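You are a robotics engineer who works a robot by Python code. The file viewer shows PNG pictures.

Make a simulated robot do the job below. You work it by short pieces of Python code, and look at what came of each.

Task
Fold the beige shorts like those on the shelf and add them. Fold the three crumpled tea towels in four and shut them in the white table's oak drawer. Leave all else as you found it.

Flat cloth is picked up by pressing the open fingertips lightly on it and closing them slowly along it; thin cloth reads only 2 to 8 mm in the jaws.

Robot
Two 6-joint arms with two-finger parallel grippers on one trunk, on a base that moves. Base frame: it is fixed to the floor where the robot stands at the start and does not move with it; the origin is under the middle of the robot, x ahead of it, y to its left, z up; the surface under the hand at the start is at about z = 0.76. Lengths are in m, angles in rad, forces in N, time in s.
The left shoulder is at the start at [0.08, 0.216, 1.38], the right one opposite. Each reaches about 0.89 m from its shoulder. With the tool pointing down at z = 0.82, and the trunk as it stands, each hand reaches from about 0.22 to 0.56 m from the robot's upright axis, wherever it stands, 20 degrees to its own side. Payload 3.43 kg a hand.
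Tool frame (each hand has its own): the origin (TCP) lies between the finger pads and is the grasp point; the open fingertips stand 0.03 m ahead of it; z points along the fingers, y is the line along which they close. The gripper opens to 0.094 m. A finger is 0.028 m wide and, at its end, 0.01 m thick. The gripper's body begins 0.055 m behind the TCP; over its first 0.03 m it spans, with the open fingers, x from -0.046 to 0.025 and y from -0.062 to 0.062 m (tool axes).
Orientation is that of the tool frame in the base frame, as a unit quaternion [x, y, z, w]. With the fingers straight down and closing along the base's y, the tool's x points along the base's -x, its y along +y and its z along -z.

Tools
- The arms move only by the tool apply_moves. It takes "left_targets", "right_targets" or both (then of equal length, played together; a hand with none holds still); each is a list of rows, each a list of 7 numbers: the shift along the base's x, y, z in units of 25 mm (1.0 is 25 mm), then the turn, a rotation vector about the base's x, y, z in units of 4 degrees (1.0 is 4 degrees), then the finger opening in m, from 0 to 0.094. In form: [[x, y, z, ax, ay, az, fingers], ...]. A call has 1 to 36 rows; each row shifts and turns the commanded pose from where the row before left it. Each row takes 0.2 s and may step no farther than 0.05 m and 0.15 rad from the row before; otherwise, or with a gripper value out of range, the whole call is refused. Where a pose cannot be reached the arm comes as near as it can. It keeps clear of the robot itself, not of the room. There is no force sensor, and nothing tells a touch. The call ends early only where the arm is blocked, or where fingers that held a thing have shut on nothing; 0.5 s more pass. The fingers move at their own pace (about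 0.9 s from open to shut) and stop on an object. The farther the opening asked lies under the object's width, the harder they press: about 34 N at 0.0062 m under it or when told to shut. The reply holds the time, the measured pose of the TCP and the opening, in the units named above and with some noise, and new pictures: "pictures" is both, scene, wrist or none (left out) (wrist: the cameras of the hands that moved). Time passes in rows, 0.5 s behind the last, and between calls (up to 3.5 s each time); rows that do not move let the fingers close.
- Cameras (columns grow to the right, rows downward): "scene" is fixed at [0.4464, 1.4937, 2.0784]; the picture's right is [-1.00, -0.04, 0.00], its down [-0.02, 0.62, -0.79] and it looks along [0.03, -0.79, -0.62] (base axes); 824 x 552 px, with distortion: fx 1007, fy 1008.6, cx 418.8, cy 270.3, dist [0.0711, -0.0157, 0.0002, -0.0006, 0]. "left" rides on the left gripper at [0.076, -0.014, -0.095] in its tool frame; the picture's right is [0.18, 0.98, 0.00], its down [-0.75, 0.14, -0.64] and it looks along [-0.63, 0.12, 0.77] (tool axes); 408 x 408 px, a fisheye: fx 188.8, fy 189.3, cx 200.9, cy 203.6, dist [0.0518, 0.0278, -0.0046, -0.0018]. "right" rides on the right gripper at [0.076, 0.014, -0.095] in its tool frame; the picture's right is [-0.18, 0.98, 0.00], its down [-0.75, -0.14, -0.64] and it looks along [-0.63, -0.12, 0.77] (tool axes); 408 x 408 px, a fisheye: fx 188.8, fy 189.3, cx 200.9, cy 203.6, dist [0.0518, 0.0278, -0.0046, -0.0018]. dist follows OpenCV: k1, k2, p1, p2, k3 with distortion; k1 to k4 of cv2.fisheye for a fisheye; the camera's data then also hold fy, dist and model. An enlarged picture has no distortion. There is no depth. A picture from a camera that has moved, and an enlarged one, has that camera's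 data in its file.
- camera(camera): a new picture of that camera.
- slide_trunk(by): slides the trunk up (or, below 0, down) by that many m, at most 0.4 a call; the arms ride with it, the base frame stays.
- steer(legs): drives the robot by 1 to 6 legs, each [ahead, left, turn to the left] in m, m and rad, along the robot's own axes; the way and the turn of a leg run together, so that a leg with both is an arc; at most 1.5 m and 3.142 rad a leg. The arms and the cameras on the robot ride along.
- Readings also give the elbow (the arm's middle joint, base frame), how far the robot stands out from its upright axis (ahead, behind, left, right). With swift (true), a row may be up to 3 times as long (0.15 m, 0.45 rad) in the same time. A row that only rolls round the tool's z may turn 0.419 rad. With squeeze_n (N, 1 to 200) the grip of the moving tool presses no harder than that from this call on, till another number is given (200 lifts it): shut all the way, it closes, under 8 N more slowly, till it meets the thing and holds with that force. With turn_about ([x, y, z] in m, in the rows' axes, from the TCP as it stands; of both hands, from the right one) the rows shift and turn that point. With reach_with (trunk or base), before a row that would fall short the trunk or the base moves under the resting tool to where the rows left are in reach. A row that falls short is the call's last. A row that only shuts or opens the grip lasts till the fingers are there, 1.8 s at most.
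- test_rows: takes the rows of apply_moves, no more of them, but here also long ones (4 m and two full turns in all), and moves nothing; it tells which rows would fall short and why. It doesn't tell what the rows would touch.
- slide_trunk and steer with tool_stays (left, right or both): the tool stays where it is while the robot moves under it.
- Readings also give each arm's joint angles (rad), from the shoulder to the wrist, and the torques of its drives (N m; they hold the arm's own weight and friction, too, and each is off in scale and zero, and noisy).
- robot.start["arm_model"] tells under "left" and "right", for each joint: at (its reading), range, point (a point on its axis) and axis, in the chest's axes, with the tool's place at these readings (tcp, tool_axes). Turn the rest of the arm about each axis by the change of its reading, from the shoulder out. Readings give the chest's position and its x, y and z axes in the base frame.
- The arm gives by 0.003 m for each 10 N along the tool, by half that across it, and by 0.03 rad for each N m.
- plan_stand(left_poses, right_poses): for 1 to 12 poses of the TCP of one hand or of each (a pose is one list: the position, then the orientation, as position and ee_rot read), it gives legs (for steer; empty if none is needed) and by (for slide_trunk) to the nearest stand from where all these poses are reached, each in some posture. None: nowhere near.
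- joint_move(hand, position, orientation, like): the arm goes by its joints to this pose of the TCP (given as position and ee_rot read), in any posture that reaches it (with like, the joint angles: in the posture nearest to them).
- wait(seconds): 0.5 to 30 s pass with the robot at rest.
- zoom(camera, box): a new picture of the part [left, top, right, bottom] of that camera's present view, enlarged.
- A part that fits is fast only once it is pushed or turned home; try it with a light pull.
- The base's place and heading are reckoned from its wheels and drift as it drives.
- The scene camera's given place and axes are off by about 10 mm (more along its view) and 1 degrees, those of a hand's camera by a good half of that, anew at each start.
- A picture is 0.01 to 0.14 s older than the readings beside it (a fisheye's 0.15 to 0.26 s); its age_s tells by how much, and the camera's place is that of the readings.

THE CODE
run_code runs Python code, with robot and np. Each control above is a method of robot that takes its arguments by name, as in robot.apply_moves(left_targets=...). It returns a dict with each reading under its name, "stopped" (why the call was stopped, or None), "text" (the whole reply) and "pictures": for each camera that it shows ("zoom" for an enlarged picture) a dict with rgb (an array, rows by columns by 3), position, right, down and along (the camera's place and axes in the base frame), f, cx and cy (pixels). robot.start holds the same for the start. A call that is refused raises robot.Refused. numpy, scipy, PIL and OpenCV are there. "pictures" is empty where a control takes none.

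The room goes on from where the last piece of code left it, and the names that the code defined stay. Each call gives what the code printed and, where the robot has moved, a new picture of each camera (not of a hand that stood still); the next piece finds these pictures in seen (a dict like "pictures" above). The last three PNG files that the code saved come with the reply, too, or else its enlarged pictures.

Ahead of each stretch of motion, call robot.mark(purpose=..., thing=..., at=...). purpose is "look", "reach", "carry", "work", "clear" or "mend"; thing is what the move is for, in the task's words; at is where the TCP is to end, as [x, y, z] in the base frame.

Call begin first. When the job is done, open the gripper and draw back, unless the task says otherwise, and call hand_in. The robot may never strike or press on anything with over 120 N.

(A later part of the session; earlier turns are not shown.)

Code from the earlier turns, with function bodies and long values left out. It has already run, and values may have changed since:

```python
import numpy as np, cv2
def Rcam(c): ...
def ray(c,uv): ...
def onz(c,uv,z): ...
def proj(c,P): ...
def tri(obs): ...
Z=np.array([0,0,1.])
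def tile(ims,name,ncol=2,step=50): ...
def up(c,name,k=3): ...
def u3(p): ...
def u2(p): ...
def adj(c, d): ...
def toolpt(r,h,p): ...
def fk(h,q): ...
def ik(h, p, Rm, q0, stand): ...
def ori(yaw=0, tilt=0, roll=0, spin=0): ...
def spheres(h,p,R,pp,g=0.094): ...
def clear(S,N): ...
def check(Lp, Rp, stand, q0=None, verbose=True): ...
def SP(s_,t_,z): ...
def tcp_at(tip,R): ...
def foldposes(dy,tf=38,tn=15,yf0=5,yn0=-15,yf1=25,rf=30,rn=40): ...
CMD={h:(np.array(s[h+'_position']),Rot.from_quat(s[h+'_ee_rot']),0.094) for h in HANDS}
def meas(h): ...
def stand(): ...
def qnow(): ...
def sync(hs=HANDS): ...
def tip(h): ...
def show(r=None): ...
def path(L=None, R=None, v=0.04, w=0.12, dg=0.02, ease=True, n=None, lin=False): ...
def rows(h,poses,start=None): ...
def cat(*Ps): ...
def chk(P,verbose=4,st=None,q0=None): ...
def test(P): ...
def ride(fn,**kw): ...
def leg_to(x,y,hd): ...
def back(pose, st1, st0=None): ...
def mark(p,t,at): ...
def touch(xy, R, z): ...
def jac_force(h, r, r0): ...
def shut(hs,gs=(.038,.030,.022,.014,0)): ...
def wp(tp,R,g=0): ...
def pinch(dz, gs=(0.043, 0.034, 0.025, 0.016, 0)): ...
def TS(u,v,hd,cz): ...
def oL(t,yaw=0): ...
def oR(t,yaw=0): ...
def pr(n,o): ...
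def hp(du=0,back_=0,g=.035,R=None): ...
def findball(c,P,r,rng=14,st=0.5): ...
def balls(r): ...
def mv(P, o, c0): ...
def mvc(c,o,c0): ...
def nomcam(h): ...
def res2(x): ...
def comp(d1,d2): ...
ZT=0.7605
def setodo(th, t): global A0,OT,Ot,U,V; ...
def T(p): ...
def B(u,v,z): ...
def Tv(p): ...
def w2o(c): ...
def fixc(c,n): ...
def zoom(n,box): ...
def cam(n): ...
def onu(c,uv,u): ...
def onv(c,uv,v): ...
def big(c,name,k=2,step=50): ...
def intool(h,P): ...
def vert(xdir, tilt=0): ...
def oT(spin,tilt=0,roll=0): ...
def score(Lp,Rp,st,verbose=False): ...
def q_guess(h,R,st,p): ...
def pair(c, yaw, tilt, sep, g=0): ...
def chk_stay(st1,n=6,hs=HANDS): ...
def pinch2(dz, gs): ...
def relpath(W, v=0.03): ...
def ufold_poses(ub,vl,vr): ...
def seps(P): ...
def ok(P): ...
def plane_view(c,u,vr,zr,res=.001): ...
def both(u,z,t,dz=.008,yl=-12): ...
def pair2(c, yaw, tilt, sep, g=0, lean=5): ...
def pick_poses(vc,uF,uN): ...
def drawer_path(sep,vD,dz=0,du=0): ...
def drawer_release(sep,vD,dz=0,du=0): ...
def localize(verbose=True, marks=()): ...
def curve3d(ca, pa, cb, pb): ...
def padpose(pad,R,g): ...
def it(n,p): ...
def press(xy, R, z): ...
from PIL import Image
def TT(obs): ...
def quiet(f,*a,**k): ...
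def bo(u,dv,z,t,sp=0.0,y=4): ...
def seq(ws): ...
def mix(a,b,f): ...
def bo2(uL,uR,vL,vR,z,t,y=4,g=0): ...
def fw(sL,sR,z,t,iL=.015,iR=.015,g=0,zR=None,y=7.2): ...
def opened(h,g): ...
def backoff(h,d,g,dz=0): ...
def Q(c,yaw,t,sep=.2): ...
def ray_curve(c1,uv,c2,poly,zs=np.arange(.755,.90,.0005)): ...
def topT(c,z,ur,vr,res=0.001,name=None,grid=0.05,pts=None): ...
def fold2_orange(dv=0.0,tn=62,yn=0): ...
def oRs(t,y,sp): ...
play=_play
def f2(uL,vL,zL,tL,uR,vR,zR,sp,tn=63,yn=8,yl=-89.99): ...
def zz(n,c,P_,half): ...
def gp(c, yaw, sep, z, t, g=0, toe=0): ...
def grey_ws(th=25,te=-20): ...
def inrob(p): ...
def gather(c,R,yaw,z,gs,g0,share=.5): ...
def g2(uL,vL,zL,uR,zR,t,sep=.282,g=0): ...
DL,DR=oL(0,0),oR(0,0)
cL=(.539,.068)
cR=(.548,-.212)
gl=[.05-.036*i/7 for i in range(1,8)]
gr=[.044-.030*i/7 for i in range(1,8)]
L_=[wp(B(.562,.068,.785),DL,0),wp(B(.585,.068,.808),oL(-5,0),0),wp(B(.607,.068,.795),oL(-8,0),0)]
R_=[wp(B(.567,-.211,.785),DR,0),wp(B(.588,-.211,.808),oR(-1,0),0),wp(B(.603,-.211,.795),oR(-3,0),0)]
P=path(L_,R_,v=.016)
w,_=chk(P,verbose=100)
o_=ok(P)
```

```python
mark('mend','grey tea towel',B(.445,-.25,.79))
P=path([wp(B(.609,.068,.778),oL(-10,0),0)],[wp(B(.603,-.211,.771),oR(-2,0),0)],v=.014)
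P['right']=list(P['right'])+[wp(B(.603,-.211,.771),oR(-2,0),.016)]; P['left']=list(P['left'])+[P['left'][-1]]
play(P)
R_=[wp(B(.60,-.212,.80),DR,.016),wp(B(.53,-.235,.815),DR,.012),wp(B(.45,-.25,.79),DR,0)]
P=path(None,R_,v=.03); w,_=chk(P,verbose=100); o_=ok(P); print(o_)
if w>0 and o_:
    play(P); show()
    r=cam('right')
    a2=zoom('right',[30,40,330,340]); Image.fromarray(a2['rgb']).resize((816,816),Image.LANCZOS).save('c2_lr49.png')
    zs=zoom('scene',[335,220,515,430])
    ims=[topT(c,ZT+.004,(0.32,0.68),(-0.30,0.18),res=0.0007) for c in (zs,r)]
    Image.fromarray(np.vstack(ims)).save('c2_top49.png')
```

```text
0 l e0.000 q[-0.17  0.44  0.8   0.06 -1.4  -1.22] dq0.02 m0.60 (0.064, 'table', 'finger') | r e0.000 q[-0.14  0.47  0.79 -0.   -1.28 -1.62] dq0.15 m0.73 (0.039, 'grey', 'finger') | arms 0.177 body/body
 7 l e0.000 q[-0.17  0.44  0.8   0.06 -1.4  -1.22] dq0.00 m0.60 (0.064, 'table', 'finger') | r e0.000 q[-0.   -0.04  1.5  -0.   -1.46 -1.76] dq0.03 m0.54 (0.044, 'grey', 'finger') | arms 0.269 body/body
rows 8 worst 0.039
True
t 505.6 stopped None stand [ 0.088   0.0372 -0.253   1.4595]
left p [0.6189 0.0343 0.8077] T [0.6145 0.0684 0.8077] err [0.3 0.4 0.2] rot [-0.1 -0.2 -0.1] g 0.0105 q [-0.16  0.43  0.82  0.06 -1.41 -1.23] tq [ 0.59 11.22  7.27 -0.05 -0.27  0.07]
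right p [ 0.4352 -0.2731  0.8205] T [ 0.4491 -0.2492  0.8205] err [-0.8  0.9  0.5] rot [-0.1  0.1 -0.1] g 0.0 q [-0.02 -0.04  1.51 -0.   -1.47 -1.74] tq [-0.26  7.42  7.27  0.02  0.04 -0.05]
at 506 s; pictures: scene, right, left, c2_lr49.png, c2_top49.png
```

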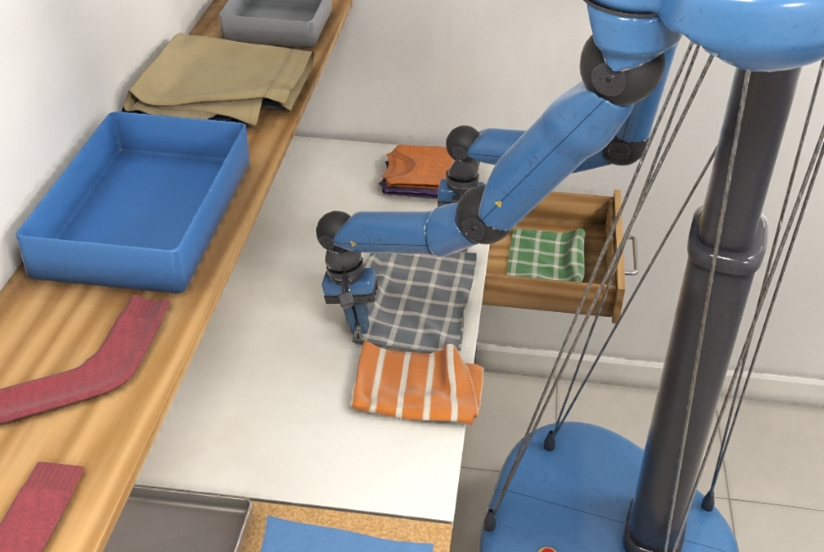

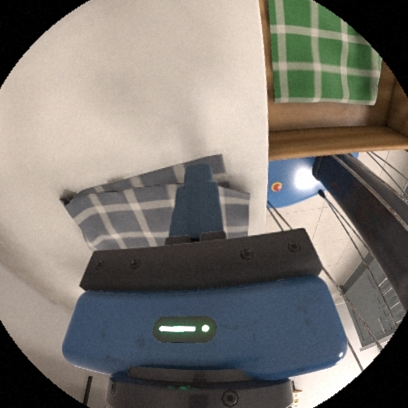

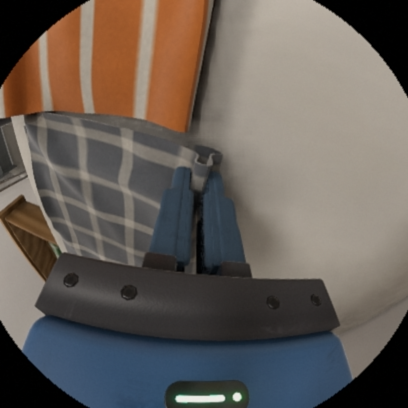

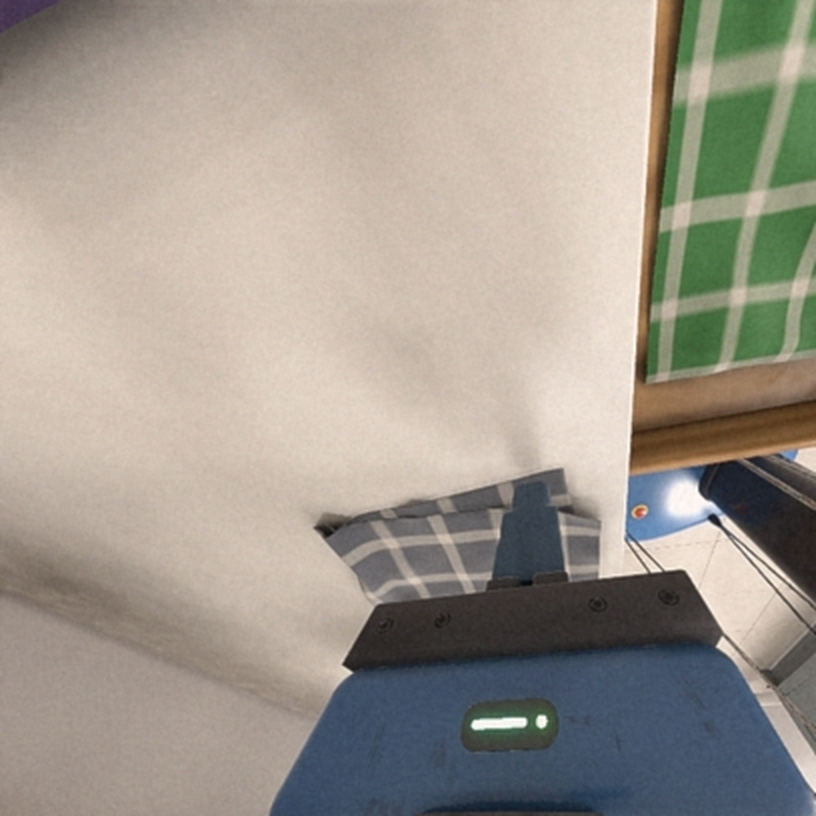

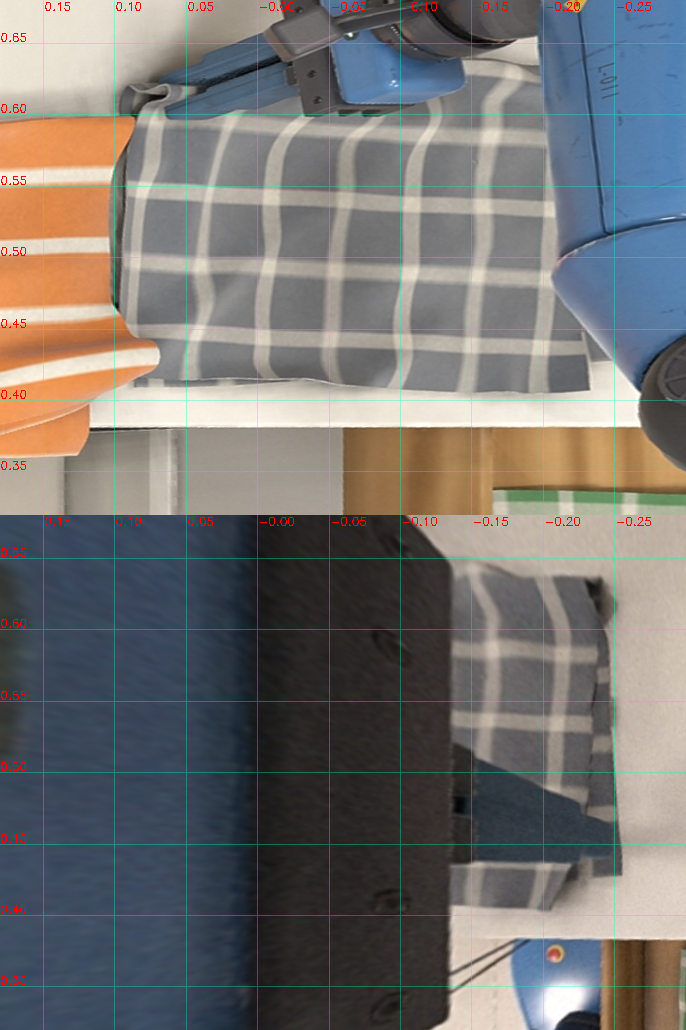

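```python
import inspect
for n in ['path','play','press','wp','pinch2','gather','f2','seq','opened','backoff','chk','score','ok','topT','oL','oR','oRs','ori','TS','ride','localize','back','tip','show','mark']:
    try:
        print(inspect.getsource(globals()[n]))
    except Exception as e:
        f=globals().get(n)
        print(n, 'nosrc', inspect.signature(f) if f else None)
```

```text
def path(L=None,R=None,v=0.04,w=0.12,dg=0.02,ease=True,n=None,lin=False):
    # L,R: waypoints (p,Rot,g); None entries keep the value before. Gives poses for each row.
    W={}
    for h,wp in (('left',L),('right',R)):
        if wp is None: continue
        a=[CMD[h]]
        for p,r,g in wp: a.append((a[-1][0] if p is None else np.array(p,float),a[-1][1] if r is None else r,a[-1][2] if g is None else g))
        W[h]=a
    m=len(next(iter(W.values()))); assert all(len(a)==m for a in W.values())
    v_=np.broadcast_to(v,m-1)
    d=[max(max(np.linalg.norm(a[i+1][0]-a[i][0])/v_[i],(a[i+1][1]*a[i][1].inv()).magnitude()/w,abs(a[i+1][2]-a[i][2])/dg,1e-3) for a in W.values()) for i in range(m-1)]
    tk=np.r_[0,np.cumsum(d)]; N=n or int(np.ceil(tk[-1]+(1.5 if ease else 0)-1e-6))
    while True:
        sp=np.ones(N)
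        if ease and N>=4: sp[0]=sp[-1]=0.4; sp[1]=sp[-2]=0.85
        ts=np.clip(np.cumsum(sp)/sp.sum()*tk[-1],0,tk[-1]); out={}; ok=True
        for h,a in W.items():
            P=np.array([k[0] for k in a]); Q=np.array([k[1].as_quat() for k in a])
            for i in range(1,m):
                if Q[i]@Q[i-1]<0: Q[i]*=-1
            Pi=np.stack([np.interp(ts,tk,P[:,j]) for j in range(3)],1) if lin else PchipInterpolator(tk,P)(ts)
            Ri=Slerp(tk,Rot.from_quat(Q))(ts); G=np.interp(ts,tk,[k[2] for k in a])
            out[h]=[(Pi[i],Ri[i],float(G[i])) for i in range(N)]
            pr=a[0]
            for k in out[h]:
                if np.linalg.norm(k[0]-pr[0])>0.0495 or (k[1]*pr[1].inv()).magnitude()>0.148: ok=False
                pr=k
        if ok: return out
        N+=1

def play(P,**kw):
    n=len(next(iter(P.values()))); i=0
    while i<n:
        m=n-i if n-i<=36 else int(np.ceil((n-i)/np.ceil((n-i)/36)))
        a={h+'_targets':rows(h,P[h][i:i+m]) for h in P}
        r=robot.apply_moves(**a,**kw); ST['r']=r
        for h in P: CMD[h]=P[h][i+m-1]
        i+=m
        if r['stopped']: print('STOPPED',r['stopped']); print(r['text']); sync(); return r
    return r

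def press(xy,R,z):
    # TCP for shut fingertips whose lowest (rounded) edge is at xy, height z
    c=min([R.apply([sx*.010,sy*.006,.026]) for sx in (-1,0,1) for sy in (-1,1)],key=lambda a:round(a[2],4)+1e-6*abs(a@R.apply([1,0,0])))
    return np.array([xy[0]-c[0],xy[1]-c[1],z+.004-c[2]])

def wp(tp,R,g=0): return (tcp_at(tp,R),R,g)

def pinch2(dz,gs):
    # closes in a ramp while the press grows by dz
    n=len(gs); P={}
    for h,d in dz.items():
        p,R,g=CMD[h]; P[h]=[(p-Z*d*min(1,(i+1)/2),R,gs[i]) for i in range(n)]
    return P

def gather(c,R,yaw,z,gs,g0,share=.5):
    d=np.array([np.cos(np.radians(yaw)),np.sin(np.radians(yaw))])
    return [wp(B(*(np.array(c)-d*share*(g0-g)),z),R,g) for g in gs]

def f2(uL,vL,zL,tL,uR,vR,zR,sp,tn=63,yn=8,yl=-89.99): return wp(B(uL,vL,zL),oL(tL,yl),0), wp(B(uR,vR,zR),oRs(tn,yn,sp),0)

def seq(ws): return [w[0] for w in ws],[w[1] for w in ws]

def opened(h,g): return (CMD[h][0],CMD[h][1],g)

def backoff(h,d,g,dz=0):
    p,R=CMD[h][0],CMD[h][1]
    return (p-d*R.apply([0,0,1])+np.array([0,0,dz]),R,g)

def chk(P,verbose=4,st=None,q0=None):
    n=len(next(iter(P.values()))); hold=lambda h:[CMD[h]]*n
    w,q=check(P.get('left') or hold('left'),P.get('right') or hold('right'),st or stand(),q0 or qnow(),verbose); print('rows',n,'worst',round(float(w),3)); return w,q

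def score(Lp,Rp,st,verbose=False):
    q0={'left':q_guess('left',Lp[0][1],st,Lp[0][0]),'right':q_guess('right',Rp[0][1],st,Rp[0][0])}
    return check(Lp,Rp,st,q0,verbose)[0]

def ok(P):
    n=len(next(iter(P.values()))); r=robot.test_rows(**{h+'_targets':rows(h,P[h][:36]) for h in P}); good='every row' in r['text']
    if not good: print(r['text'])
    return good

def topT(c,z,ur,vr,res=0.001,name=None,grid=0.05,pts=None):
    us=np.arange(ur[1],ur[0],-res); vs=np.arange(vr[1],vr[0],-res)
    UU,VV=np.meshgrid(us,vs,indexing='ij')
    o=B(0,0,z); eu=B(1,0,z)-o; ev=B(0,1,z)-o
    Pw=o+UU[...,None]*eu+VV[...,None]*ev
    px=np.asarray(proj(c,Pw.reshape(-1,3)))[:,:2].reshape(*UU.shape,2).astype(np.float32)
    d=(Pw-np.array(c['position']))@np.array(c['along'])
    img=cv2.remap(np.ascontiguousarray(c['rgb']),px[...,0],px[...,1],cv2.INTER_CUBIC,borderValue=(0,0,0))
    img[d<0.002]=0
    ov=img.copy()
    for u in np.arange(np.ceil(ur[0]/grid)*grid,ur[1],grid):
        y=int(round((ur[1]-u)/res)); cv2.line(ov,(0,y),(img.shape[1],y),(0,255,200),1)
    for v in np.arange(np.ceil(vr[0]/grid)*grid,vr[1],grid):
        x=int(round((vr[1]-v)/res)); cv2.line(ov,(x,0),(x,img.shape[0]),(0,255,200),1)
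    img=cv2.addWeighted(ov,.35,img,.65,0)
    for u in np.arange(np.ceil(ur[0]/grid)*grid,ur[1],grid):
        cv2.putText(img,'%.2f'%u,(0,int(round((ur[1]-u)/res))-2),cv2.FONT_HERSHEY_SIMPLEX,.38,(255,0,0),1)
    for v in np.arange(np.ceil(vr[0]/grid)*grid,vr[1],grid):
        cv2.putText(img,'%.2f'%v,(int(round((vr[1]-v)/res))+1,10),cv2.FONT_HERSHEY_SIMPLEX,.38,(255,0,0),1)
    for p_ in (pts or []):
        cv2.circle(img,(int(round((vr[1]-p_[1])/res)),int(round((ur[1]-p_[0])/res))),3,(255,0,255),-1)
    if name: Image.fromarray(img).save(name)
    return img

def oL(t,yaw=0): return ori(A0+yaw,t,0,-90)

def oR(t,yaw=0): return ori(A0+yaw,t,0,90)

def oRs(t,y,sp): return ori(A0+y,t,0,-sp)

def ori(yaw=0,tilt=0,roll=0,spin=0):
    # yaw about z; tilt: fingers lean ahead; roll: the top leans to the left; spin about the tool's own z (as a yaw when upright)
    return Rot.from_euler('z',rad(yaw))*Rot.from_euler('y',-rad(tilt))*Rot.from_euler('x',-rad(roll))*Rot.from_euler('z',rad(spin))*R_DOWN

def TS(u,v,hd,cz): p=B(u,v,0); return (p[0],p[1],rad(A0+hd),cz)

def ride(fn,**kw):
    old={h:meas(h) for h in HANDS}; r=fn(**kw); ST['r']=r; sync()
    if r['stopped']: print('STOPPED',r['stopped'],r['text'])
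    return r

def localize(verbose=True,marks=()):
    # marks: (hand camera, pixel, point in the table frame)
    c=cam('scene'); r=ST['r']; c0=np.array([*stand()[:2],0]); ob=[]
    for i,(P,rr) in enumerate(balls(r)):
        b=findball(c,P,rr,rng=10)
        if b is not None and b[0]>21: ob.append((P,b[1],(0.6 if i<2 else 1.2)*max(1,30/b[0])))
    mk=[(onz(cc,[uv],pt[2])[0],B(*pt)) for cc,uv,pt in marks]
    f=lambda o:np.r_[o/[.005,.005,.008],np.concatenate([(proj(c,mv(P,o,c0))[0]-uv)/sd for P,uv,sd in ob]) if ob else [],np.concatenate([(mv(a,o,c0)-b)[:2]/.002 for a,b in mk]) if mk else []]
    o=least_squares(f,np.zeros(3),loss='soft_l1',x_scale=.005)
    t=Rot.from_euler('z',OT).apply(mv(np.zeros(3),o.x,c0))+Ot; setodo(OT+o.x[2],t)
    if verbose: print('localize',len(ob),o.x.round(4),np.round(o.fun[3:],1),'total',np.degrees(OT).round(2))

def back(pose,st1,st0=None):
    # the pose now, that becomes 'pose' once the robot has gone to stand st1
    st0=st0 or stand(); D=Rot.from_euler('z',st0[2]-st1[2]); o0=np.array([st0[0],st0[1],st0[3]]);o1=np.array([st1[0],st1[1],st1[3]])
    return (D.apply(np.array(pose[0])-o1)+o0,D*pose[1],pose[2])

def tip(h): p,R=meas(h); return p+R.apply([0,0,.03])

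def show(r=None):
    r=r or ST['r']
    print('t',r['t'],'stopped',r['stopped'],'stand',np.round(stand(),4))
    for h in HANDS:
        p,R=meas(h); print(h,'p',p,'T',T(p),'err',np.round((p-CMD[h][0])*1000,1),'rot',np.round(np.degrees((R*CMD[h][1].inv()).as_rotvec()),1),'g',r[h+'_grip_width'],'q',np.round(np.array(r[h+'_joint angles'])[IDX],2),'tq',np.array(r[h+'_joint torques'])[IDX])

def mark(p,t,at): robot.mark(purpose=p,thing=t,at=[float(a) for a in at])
at 506 s; pictures: none, as the robot has not moved
```

```python
show()
cs=cam('scene'); cl=cam('left'); cr=cam('right')
Image.fromarray(cs['rgb']).resize((1648,1104),Image.LANCZOS).save('k_s0.png')
Image.fromarray(np.hstack([cl['rgb'],cr['rgb']])).resize((1632,816),Image.LANCZOS).save('k_w0.png')
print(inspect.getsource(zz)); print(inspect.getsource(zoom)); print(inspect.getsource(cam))
z=zz('k_z0.png','scene',B(.5,0,.76),.35)
```

```text
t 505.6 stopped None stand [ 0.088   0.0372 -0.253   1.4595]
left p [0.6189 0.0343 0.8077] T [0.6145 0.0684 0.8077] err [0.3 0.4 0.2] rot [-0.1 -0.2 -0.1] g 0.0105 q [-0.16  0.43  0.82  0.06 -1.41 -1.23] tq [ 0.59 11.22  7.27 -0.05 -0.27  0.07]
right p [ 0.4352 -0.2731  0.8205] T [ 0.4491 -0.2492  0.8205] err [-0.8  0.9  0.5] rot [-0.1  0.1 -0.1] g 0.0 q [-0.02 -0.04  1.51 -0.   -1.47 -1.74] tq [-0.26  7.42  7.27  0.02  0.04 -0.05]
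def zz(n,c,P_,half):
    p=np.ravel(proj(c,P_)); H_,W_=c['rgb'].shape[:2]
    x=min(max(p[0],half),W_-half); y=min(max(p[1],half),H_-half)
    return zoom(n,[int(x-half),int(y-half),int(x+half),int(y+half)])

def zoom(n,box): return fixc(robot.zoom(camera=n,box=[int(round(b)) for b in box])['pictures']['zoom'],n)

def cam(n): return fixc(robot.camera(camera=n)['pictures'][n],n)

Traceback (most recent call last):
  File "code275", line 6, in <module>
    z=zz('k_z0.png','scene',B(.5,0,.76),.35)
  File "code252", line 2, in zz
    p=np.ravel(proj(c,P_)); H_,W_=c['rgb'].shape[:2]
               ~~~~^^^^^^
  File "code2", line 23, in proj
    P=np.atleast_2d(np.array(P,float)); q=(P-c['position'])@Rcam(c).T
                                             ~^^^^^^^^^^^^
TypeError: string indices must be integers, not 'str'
at 506 s; pictures: k_s0.png, k_w0.png
```

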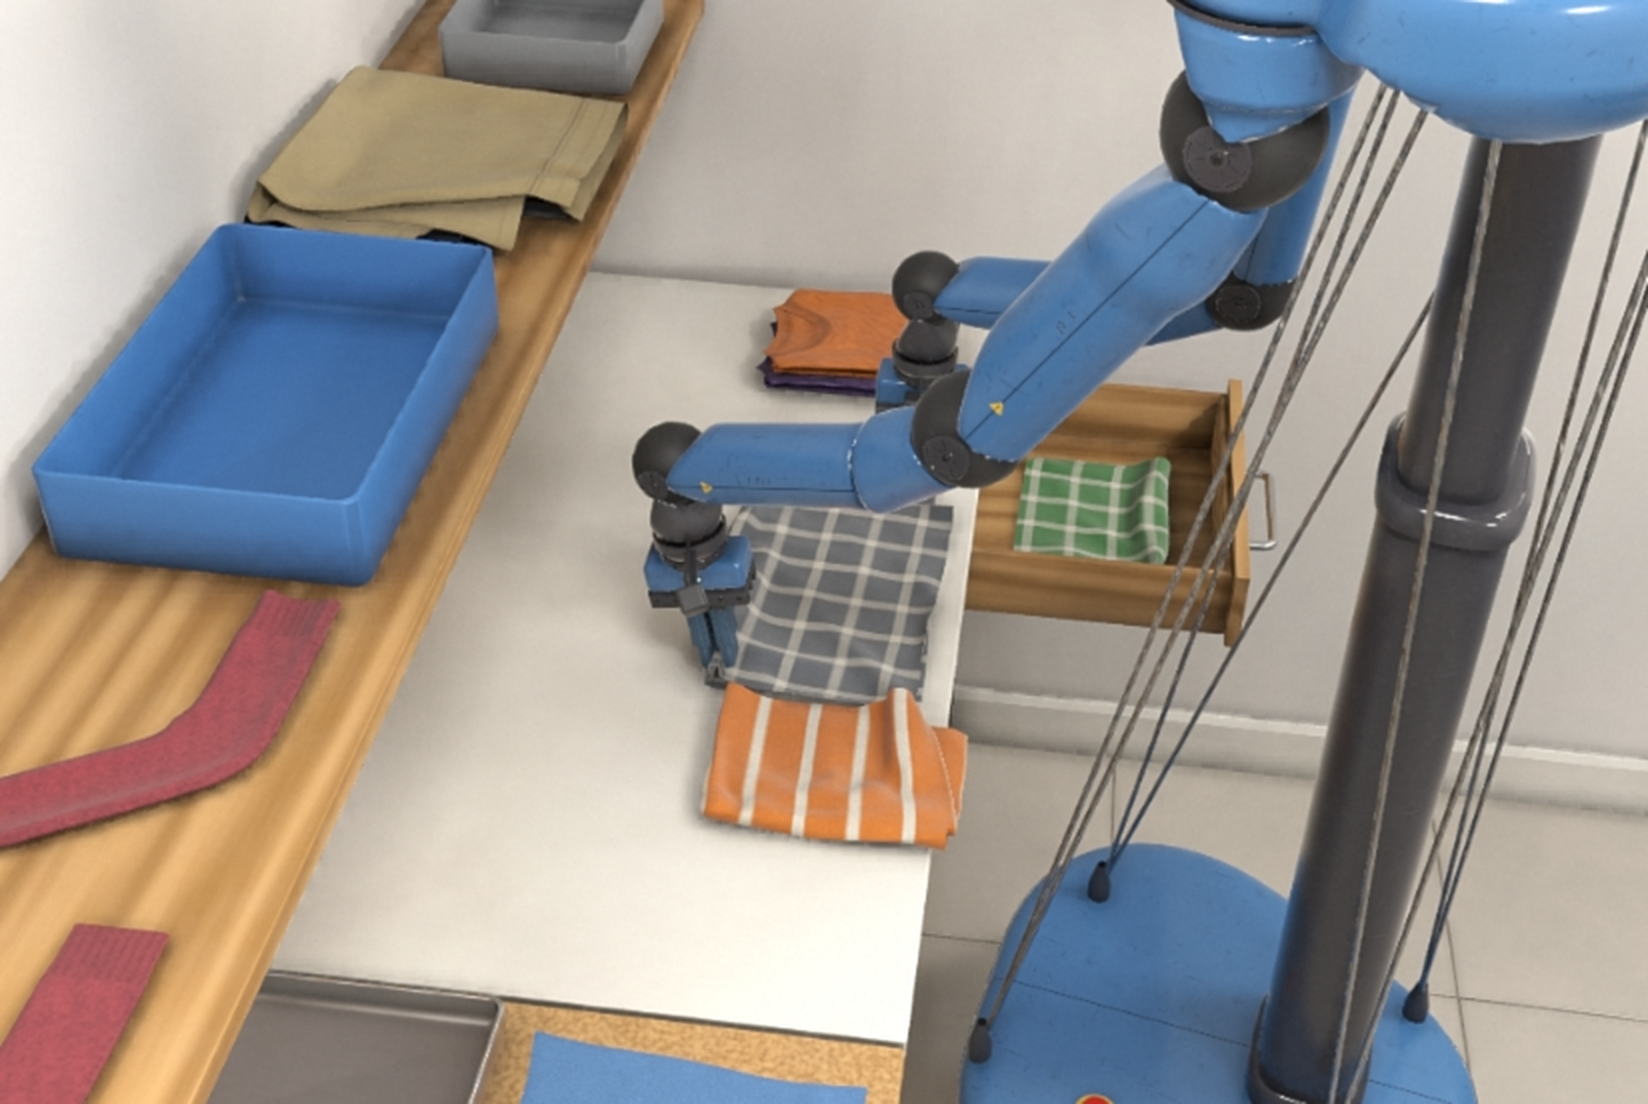

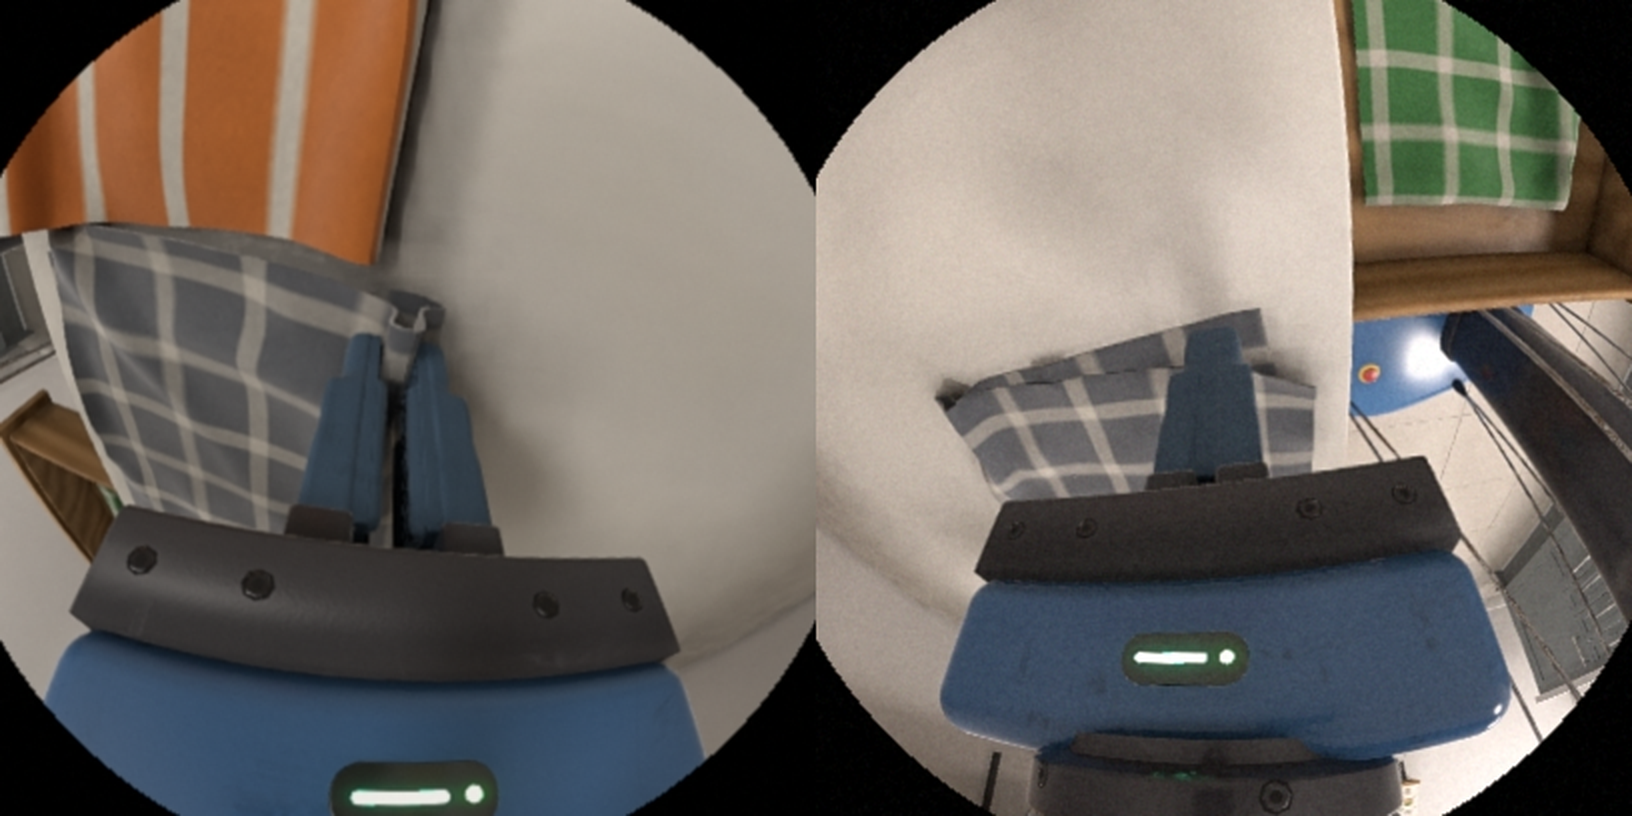

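```python
zs=zoom('scene',[330,220,510,440])
a=topT(zs,.765,(.33,.70),(-.30,.32),res=.0006)
b=topT(cr,.765,(.33,.70),(-.30,.32),res=.0006)
c=topT(cl,.765,(.33,.70),(-.30,.32),res=.0006)
Image.fromarray(a).save('k_t1.png'); Image.fromarray(b).save('k_t2.png'); Image.fromarray(c).save('k_t3.png')
```

```text
at 506 s; pictures: k_t1.png, k_t2.png, k_t3.png
```

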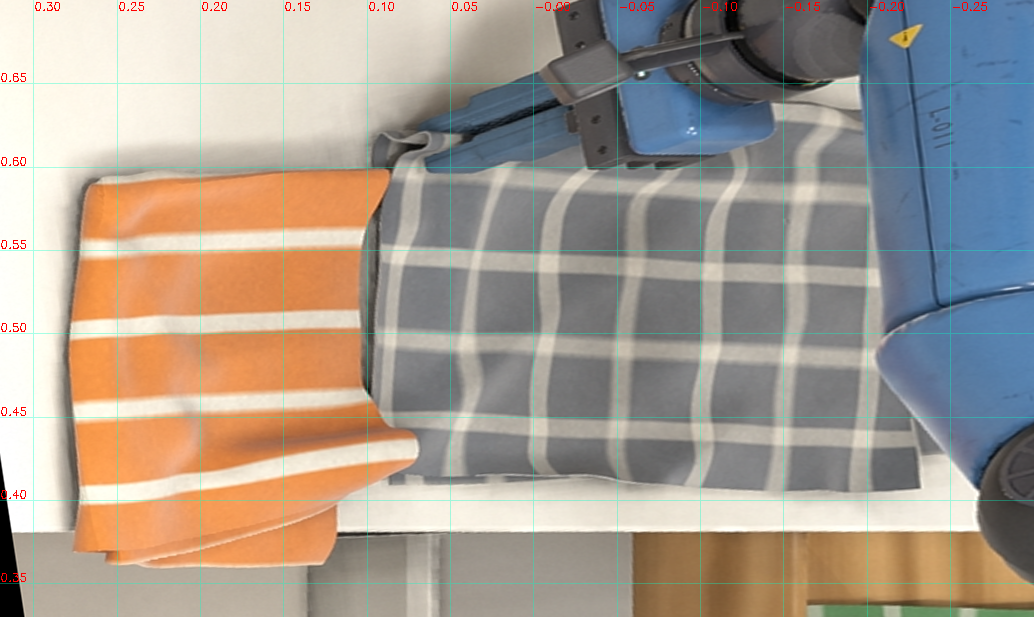

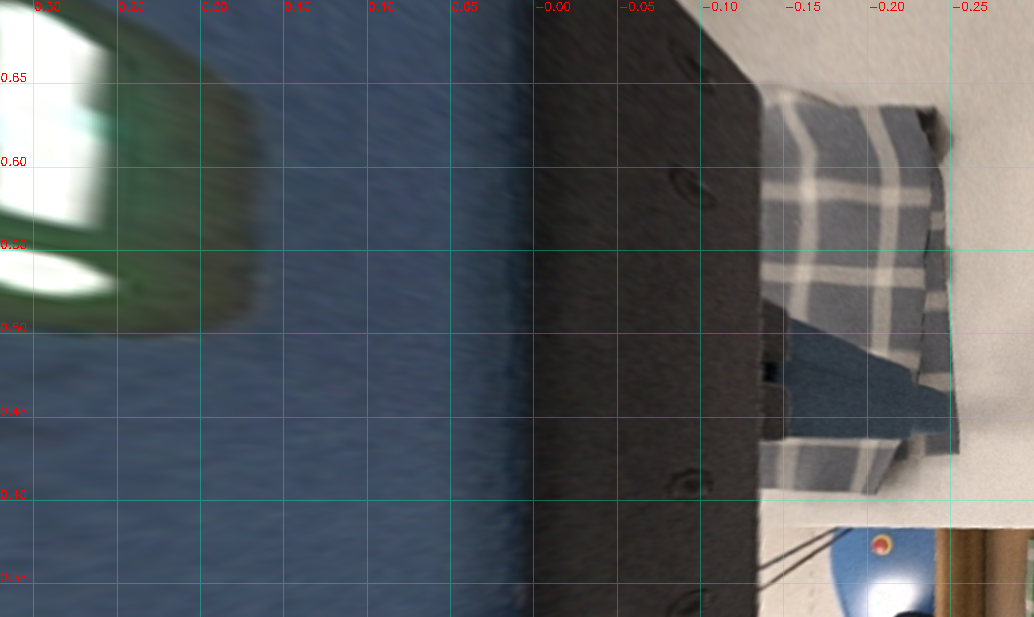

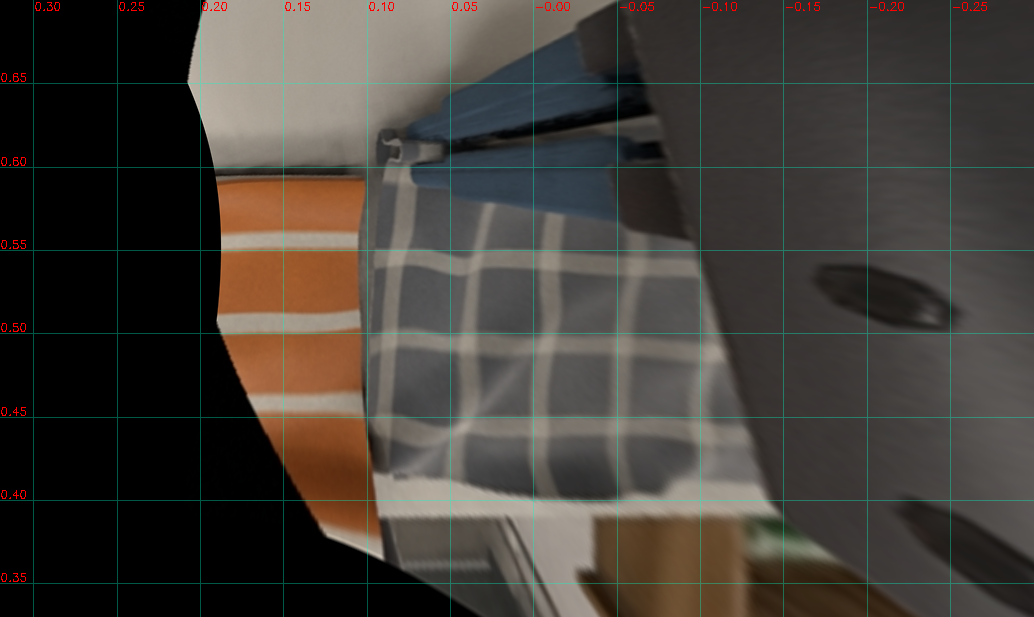

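```python
DR=oR(0,0)
mark('work','grey tea towel',tcp_at(B(.422,-.247,.7598),DR))
P=path(R=[wp(B(.447,-.2495,.770),DR,0),wp(B(.446,-.2495,.7598),DR,0),wp(B(.424,-.248,.7598),DR,0)],v=[.015,.006,.008])
w,q=chk(P); 
if w>0 and ok(P): play(P); show()
cr=cam('right'); zs=zoom('scene',[330,220,510,440])
Image.fromarray(topT(zs,.765,(.33,.70),(-.30,.32),res=.0006)).save('k_t4.png')
Image.fromarray(topT(cr,.765,(.33,.70),(-.35,-.05),res=.0006)).save('k_t5.png')
```

```text
0 l e0.000 q[-0.17  0.44  0.8   0.06 -1.4  -1.22] dq0.02 m0.60 (0.064, 'table', 'finger') | r e0.000 q[-0.   -0.04  1.48 -0.   -1.44 -1.76] dq0.03 m0.57 (0.038, 'grey', 'finger') | arms 0.269 body/body
 4 l e0.000 q[-0.17  0.44  0.8   0.06 -1.4  -1.22] dq0.00 m0.60 (0.064, 'table', 'finger') | r e0.000 q[-0.   -0.03  1.4  -0.   -1.36 -1.76] dq0.01 m0.64 (0.014, 'grey', 'finger') | arms 0.272 body/body
 7 l e0.000 q[-0.17  0.44  0.8   0.06 -1.4  -1.22] dq0.00 m0.60 (0.064, 'table', 'finger') | r e0.000 q[ 0.   -0.09  1.45 -0.   -1.37 -1.77] dq0.01 m0.64 (0.014, 'grey', 'finger') | arms 0.281 body/body
rows 8 worst 0.014
t 507.6 stopped None stand [ 0.088   0.0372 -0.253   1.4595]
left p [0.6188 0.0343 0.8078] T [0.6144 0.0684 0.8078] err [0.2 0.4 0.3] rot [-0.1 -0.2 -0.1] g 0.0105 q [-0.16  0.43  0.82  0.06 -1.41 -1.23] tq [ 0.82 11.18  7.59 -0.06 -0.32  0.1 ]
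right p [ 0.411  -0.2694  0.7917] T [ 0.4247 -0.2469  0.7917] err [0.8 1.  1.9] rot [-0.1 -0.1 -0.1] g 0.0 q [-0.01 -0.09  1.46 -0.   -1.37 -1.75] tq [ 0.14  5.23  5.78  0.01 -0.2  -0.06]
at 508 s; pictures: scene, right, k_t4.png, k_t5.png
```

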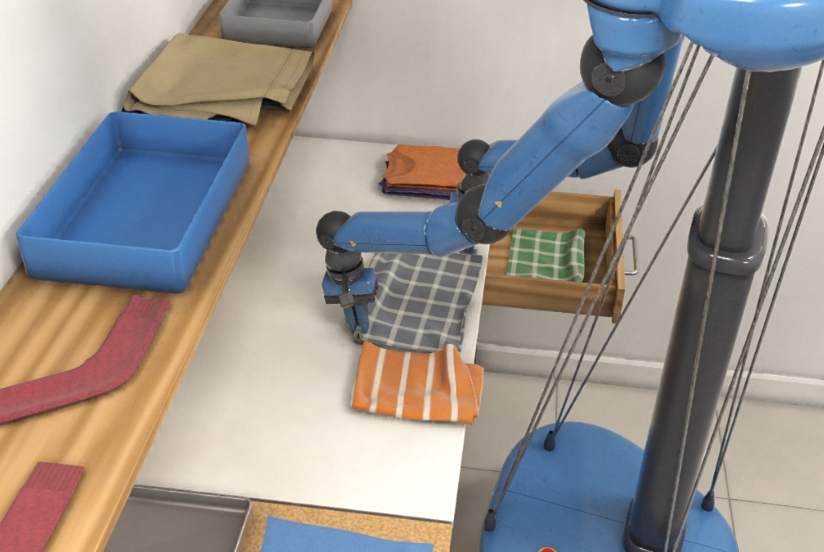

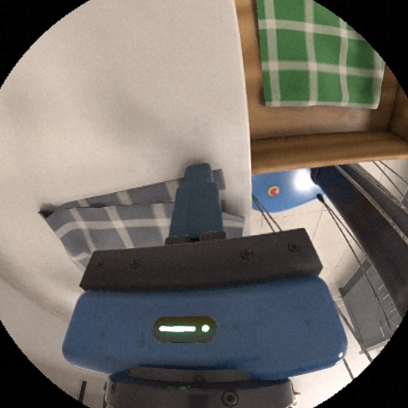

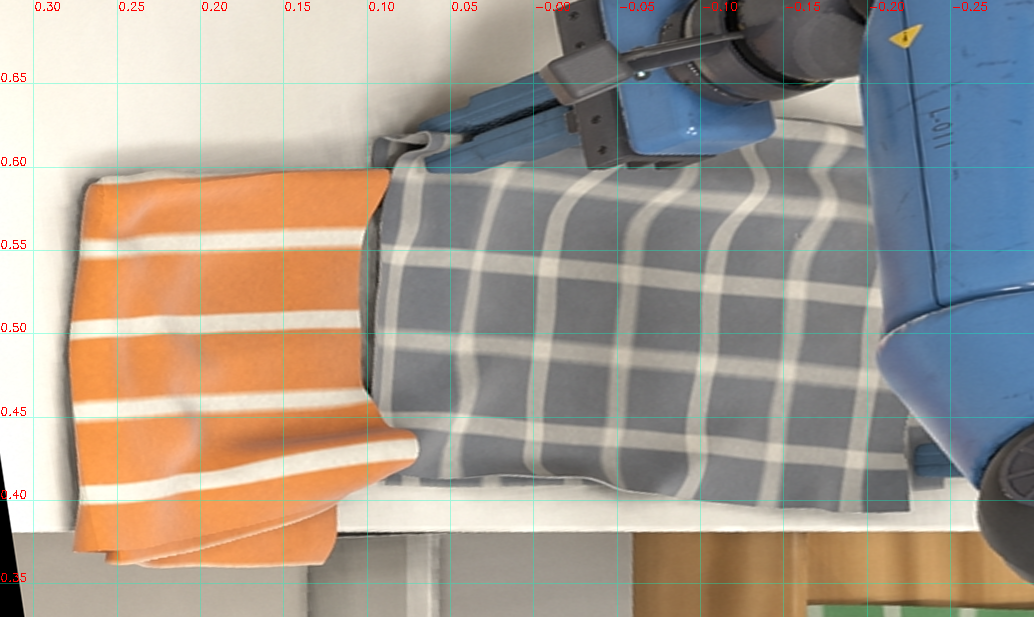

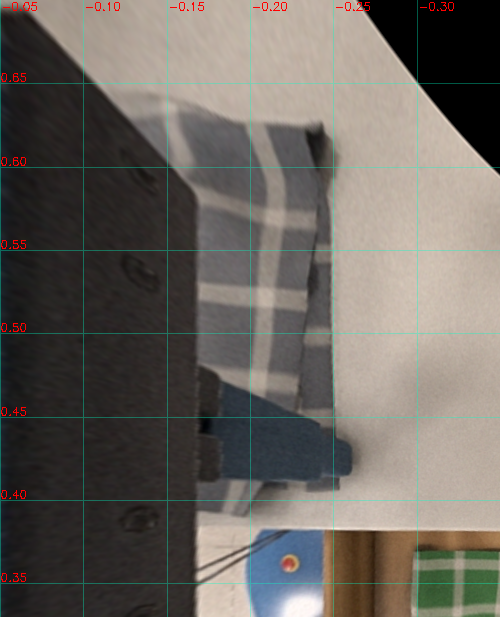

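```python
mark('work','grey tea towel',tcp_at(B(.396,-.248,.7598),DR))
pl,Rl,gl=CMD['left']
print(T(pl+Rl.apply([0,0,.03])),gl)
du=B(1,0,0)-B(0,0,0); dv=B(0,1,0)-B(0,0,0)
P=path(L=[(pl-du*.043-Z*.001,Rl,0)],R=[wp(B(.396,-.247,.7598),DR,0)],v=.008)
w,q=chk(P); 
if w>0 and ok(P): play(P); show()
cr=cam('right'); cl=cam('left'); zs=zoom('scene',[330,220,510,440])
Image.fromarray(topT(zs,.765,(.33,.70),(-.30,.32),res=.0006)).save('k_t6.png')
Image.fromarray(topT(cr,.765,(.33,.70),(-.35,-.05),res=.0006)).save('k_t7.png')
```

```text
[0.609 0.068 0.778] 0.0
 0 l e0.000 q[-0.17  0.43  0.82  0.06 -1.41 -1.22] dq0.01 m0.60 (0.064, 'table', 'finger') | r e0.000 q[ 0.01 -0.09  1.46 -0.   -1.37 -1.77] dq0.02 m0.64 (0.014, 'grey', 'finger') | arms 0.281 body/body
 4 l e0.000 q[-0.19  0.32  0.99  0.07 -1.47 -1.2 ] dq0.04 m0.54 (0.063, 'table', 'finger') | r e0.000 q[ 0.02 -0.14  1.51 -0.   -1.37 -1.78] dq0.01 m0.64 (0.014, 'grey', 'finger') | arms 0.275 body/body
 6 l e0.000 q[-0.2   0.29  1.04  0.07 -1.48 -1.19] dq0.01 m0.52 (0.063, 'table', 'finger') | r e0.000 q[ 0.02 -0.16  1.53 -0.   -1.36 -1.79] dq0.01 m0.64 (0.014, 'grey', 'finger') | arms 0.273 body/body
rows 7 worst 0.014
t 509.4 stopped None stand [ 0.088   0.0372 -0.253   1.4595]
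left p [0.5757 0.0376 0.8069] T [0.5712 0.0692 0.8069] err [0.1 1.2 0.4] rot [-0.1 -0.3 -0.1] g 0.0105 q [-0.19  0.28  1.05  0.07 -1.48 -1.2 ] tq [ 0.95  9.86  7.13 -0.01 -0.38  0.06]
right p [ 0.3823 -0.2667  0.7915] T [ 0.3959 -0.2459  0.7915] err [-0.   1.1  1.7] rot [-0.2  0.  -0.1] g 0.0 q [ 0.   -0.16  1.53 -0.   -1.37 -1.77] tq [ 0.91  4.74  5.45 -0.03 -0.13 -0.11]
at 509 s; pictures: scene, right, left, k_t6.png, k_t7.png
```

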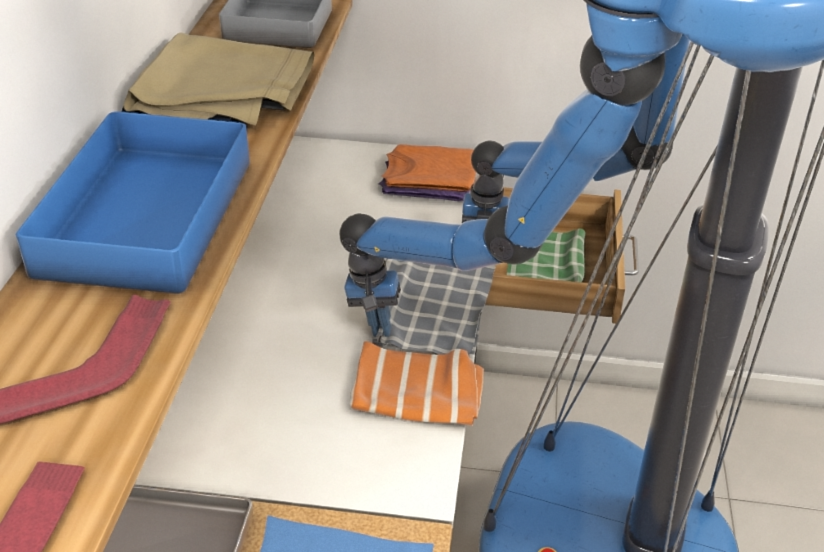

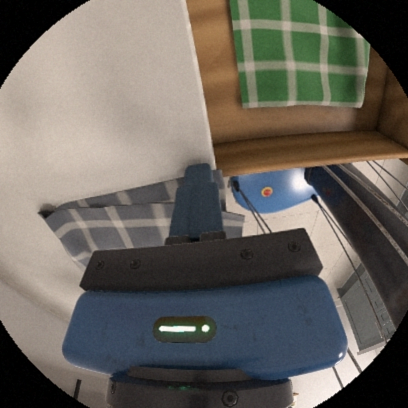

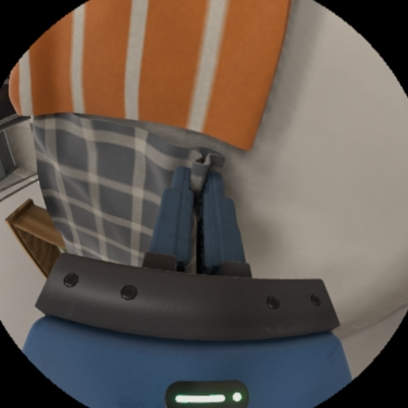

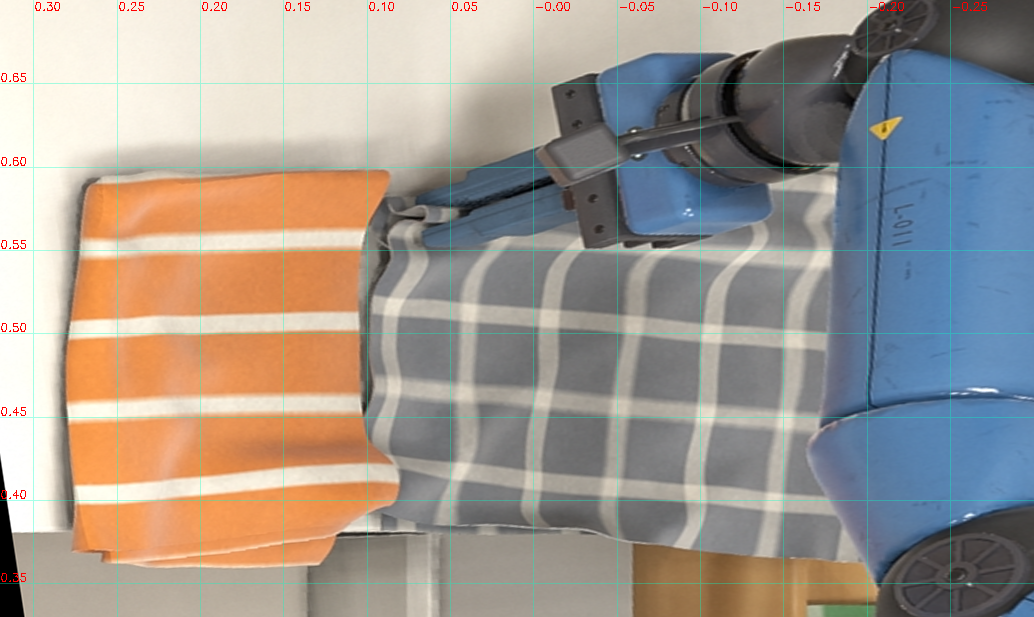

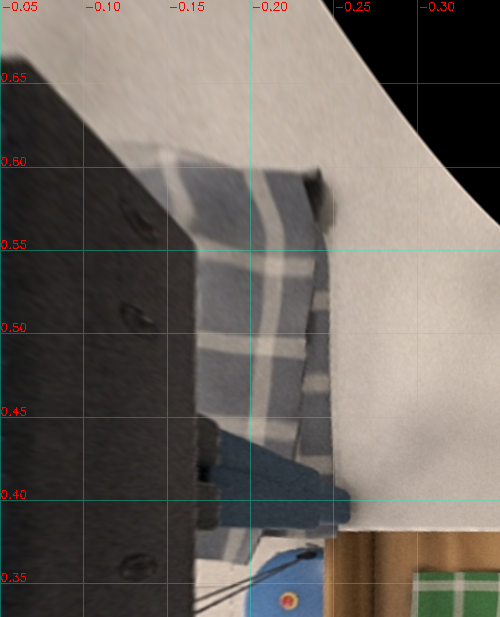

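```python
z1=zz('scene',cs,B(.40,.10,.77),36); Image.fromarray(z1['rgb']).save('k_z1.png')
z2=zz('left',cl,B(.40,.10,.77),40); Image.fromarray(z2['rgb']).save('k_z2.png')
z3=zz('left',cl,B(.56,.08,.77),50); Image.fromarray(z3['rgb']).save('k_z3.png')
```

```text
at 509 s; pictures: k_z1.png, k_z2.png, k_z3.png
```

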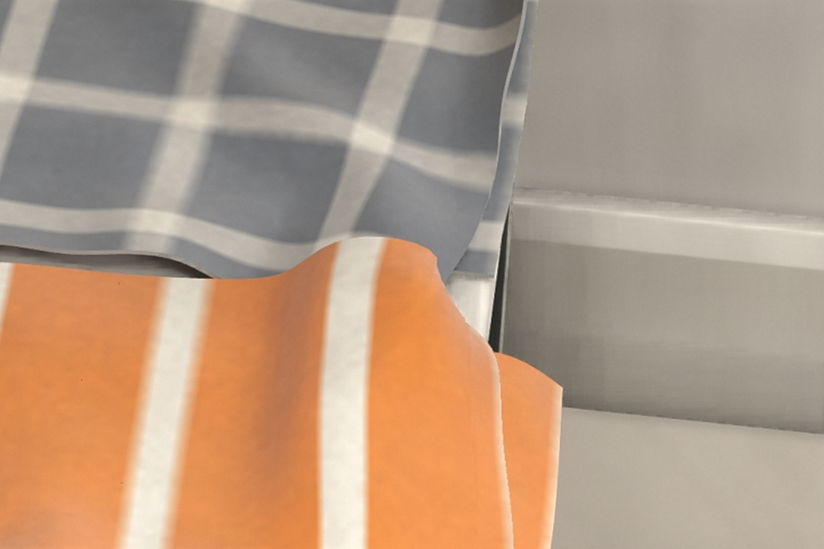

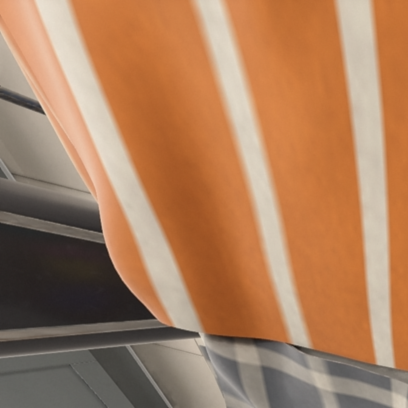

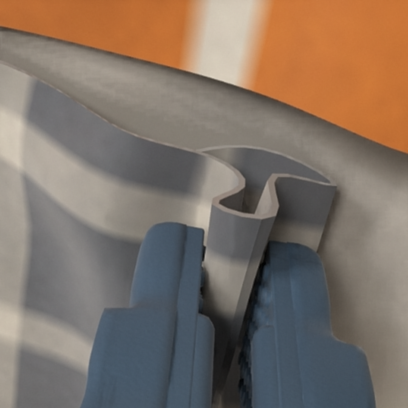

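```python
mark('work','grey tea towel',tcp_at(B(.412,-.02,.7615),DR))
pl,Rl,gl=CMD['left']
Lw=[(pl,Rl,0)]*5+[(pl-du*.016-dv*.002,Rl,0)]
Rw=[wp(B(.398,-.244,.782),DR,0),wp(B(.415,-.15,.803),DR,0),wp(B(.436,-.035,.795),DR,0),wp(B(.437,-.022,.772),DR,0),wp(B(.437,-.022,.7615),DR,0),wp(B(.412,-.023,.7615),DR,0)]
P=path(L=Lw,R=Rw,v=[.02,.04,.04,.02,.007,.008])
w,q=chk(P,3); 
if w>0 and ok(P): play(P); show()
cr=cam('right'); cl=cam('left'); zs=zoom('scene',[330,220,510,440])
Image.fromarray(topT(zs,.765,(.33,.70),(-.30,.32),res=.0006)).save('k_t8.png')
Image.fromarray(topT(cr,.765,(.33,.70),(-.35,.1),res=.0006)).save('k_t9.png')
```

```text
0 l e0.000 q[-0.2   0.29  1.04  0.07 -1.48 -1.19] dq0.01 m0.52 (0.063, 'table', 'finger') | r e0.000 q[ 0.02 -0.17  1.56 -0.   -1.39 -1.78] dq0.03 m0.61 (0.023, 'grey', 'finger') | arms 0.272 body/body
 3 l e0.000 q[-0.2   0.29  1.04  0.07 -1.48 -1.19] dq0.00 m0.52 (0.063, 'table', 'finger') | r e0.000 q[-0.27 -0.16  1.66  0.   -1.5  -1.49] dq0.17 m0.50 (0.056, 'grey', 'finger') | arms 0.194 body/body
 6 l e0.000 q[-0.2   0.29  1.04  0.07 -1.48 -1.19] dq0.00 m0.52 (0.063, 'table', 'finger') | r e0.000 q[-0.63 -0.01  1.49  0.   -1.48 -1.13] dq0.09 m0.53 (0.05, 'grey', 'finger') | arms 0.077 body/body
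 9 l e0.000 q[-0.2   0.29  1.04  0.07 -1.48 -1.19] dq0.00 m0.52 (0.063, 'table', 'finger') | r e0.000 q[-0.68  0.05  1.31  0.   -1.36 -1.09] dq0.03 m0.65 (0.016, 'grey', 'finger') | arms 0.062 body/body
12 l e0.000 q[-0.22  0.25  1.09  0.07 -1.5  -1.17] dq0.03 m0.51 (0.063, 'table', 'finger') | r e0.000 q[-0.7  -0.01  1.37  0.   -1.37 -1.07] dq0.03 m0.64 (0.015, 'grey', 'finger') | arms 0.066 body/body
13 l e0.000 q[-0.22  0.24  1.1   0.07 -1.5  -1.17] dq0.01 m0.50 (0.063, 'table', 'finger') | r e0.000 q[-0.71 -0.02  1.39  0.   -1.37 -1.06] dq0.01 m0.64 (0.015, 'grey', 'finger') | arms 0.067 body/body
rows 14 worst 0.015
t 512.5 stopped None stand [ 0.088   0.0372 -0.253   1.4595]
left p [0.56   0.0363 0.8064] T [0.5556 0.067  0.8064] err [ 0.4  1.  -0.1] rot [-0.1 -0.2 -0.1] g 0.0105 q [-0.21  0.23  1.11  0.07 -1.5  -1.18] tq [ 0.68  9.42  7.27  0.02 -0.28  0.06]
right p [ 0.4106 -0.0442  0.7926] T [ 0.4112 -0.0221  0.7926] err [-0.8  0.9  1.1] rot [-0.4  0.1 -0.1] g 0.0 q [-0.72 -0.01  1.38 -0.   -1.37 -1.04] tq [-0.07  7.73  6.47  0.17 -0.05 -0.04]
at 513 s; pictures: scene, right, left, k_t8.png, k_t9.png
```

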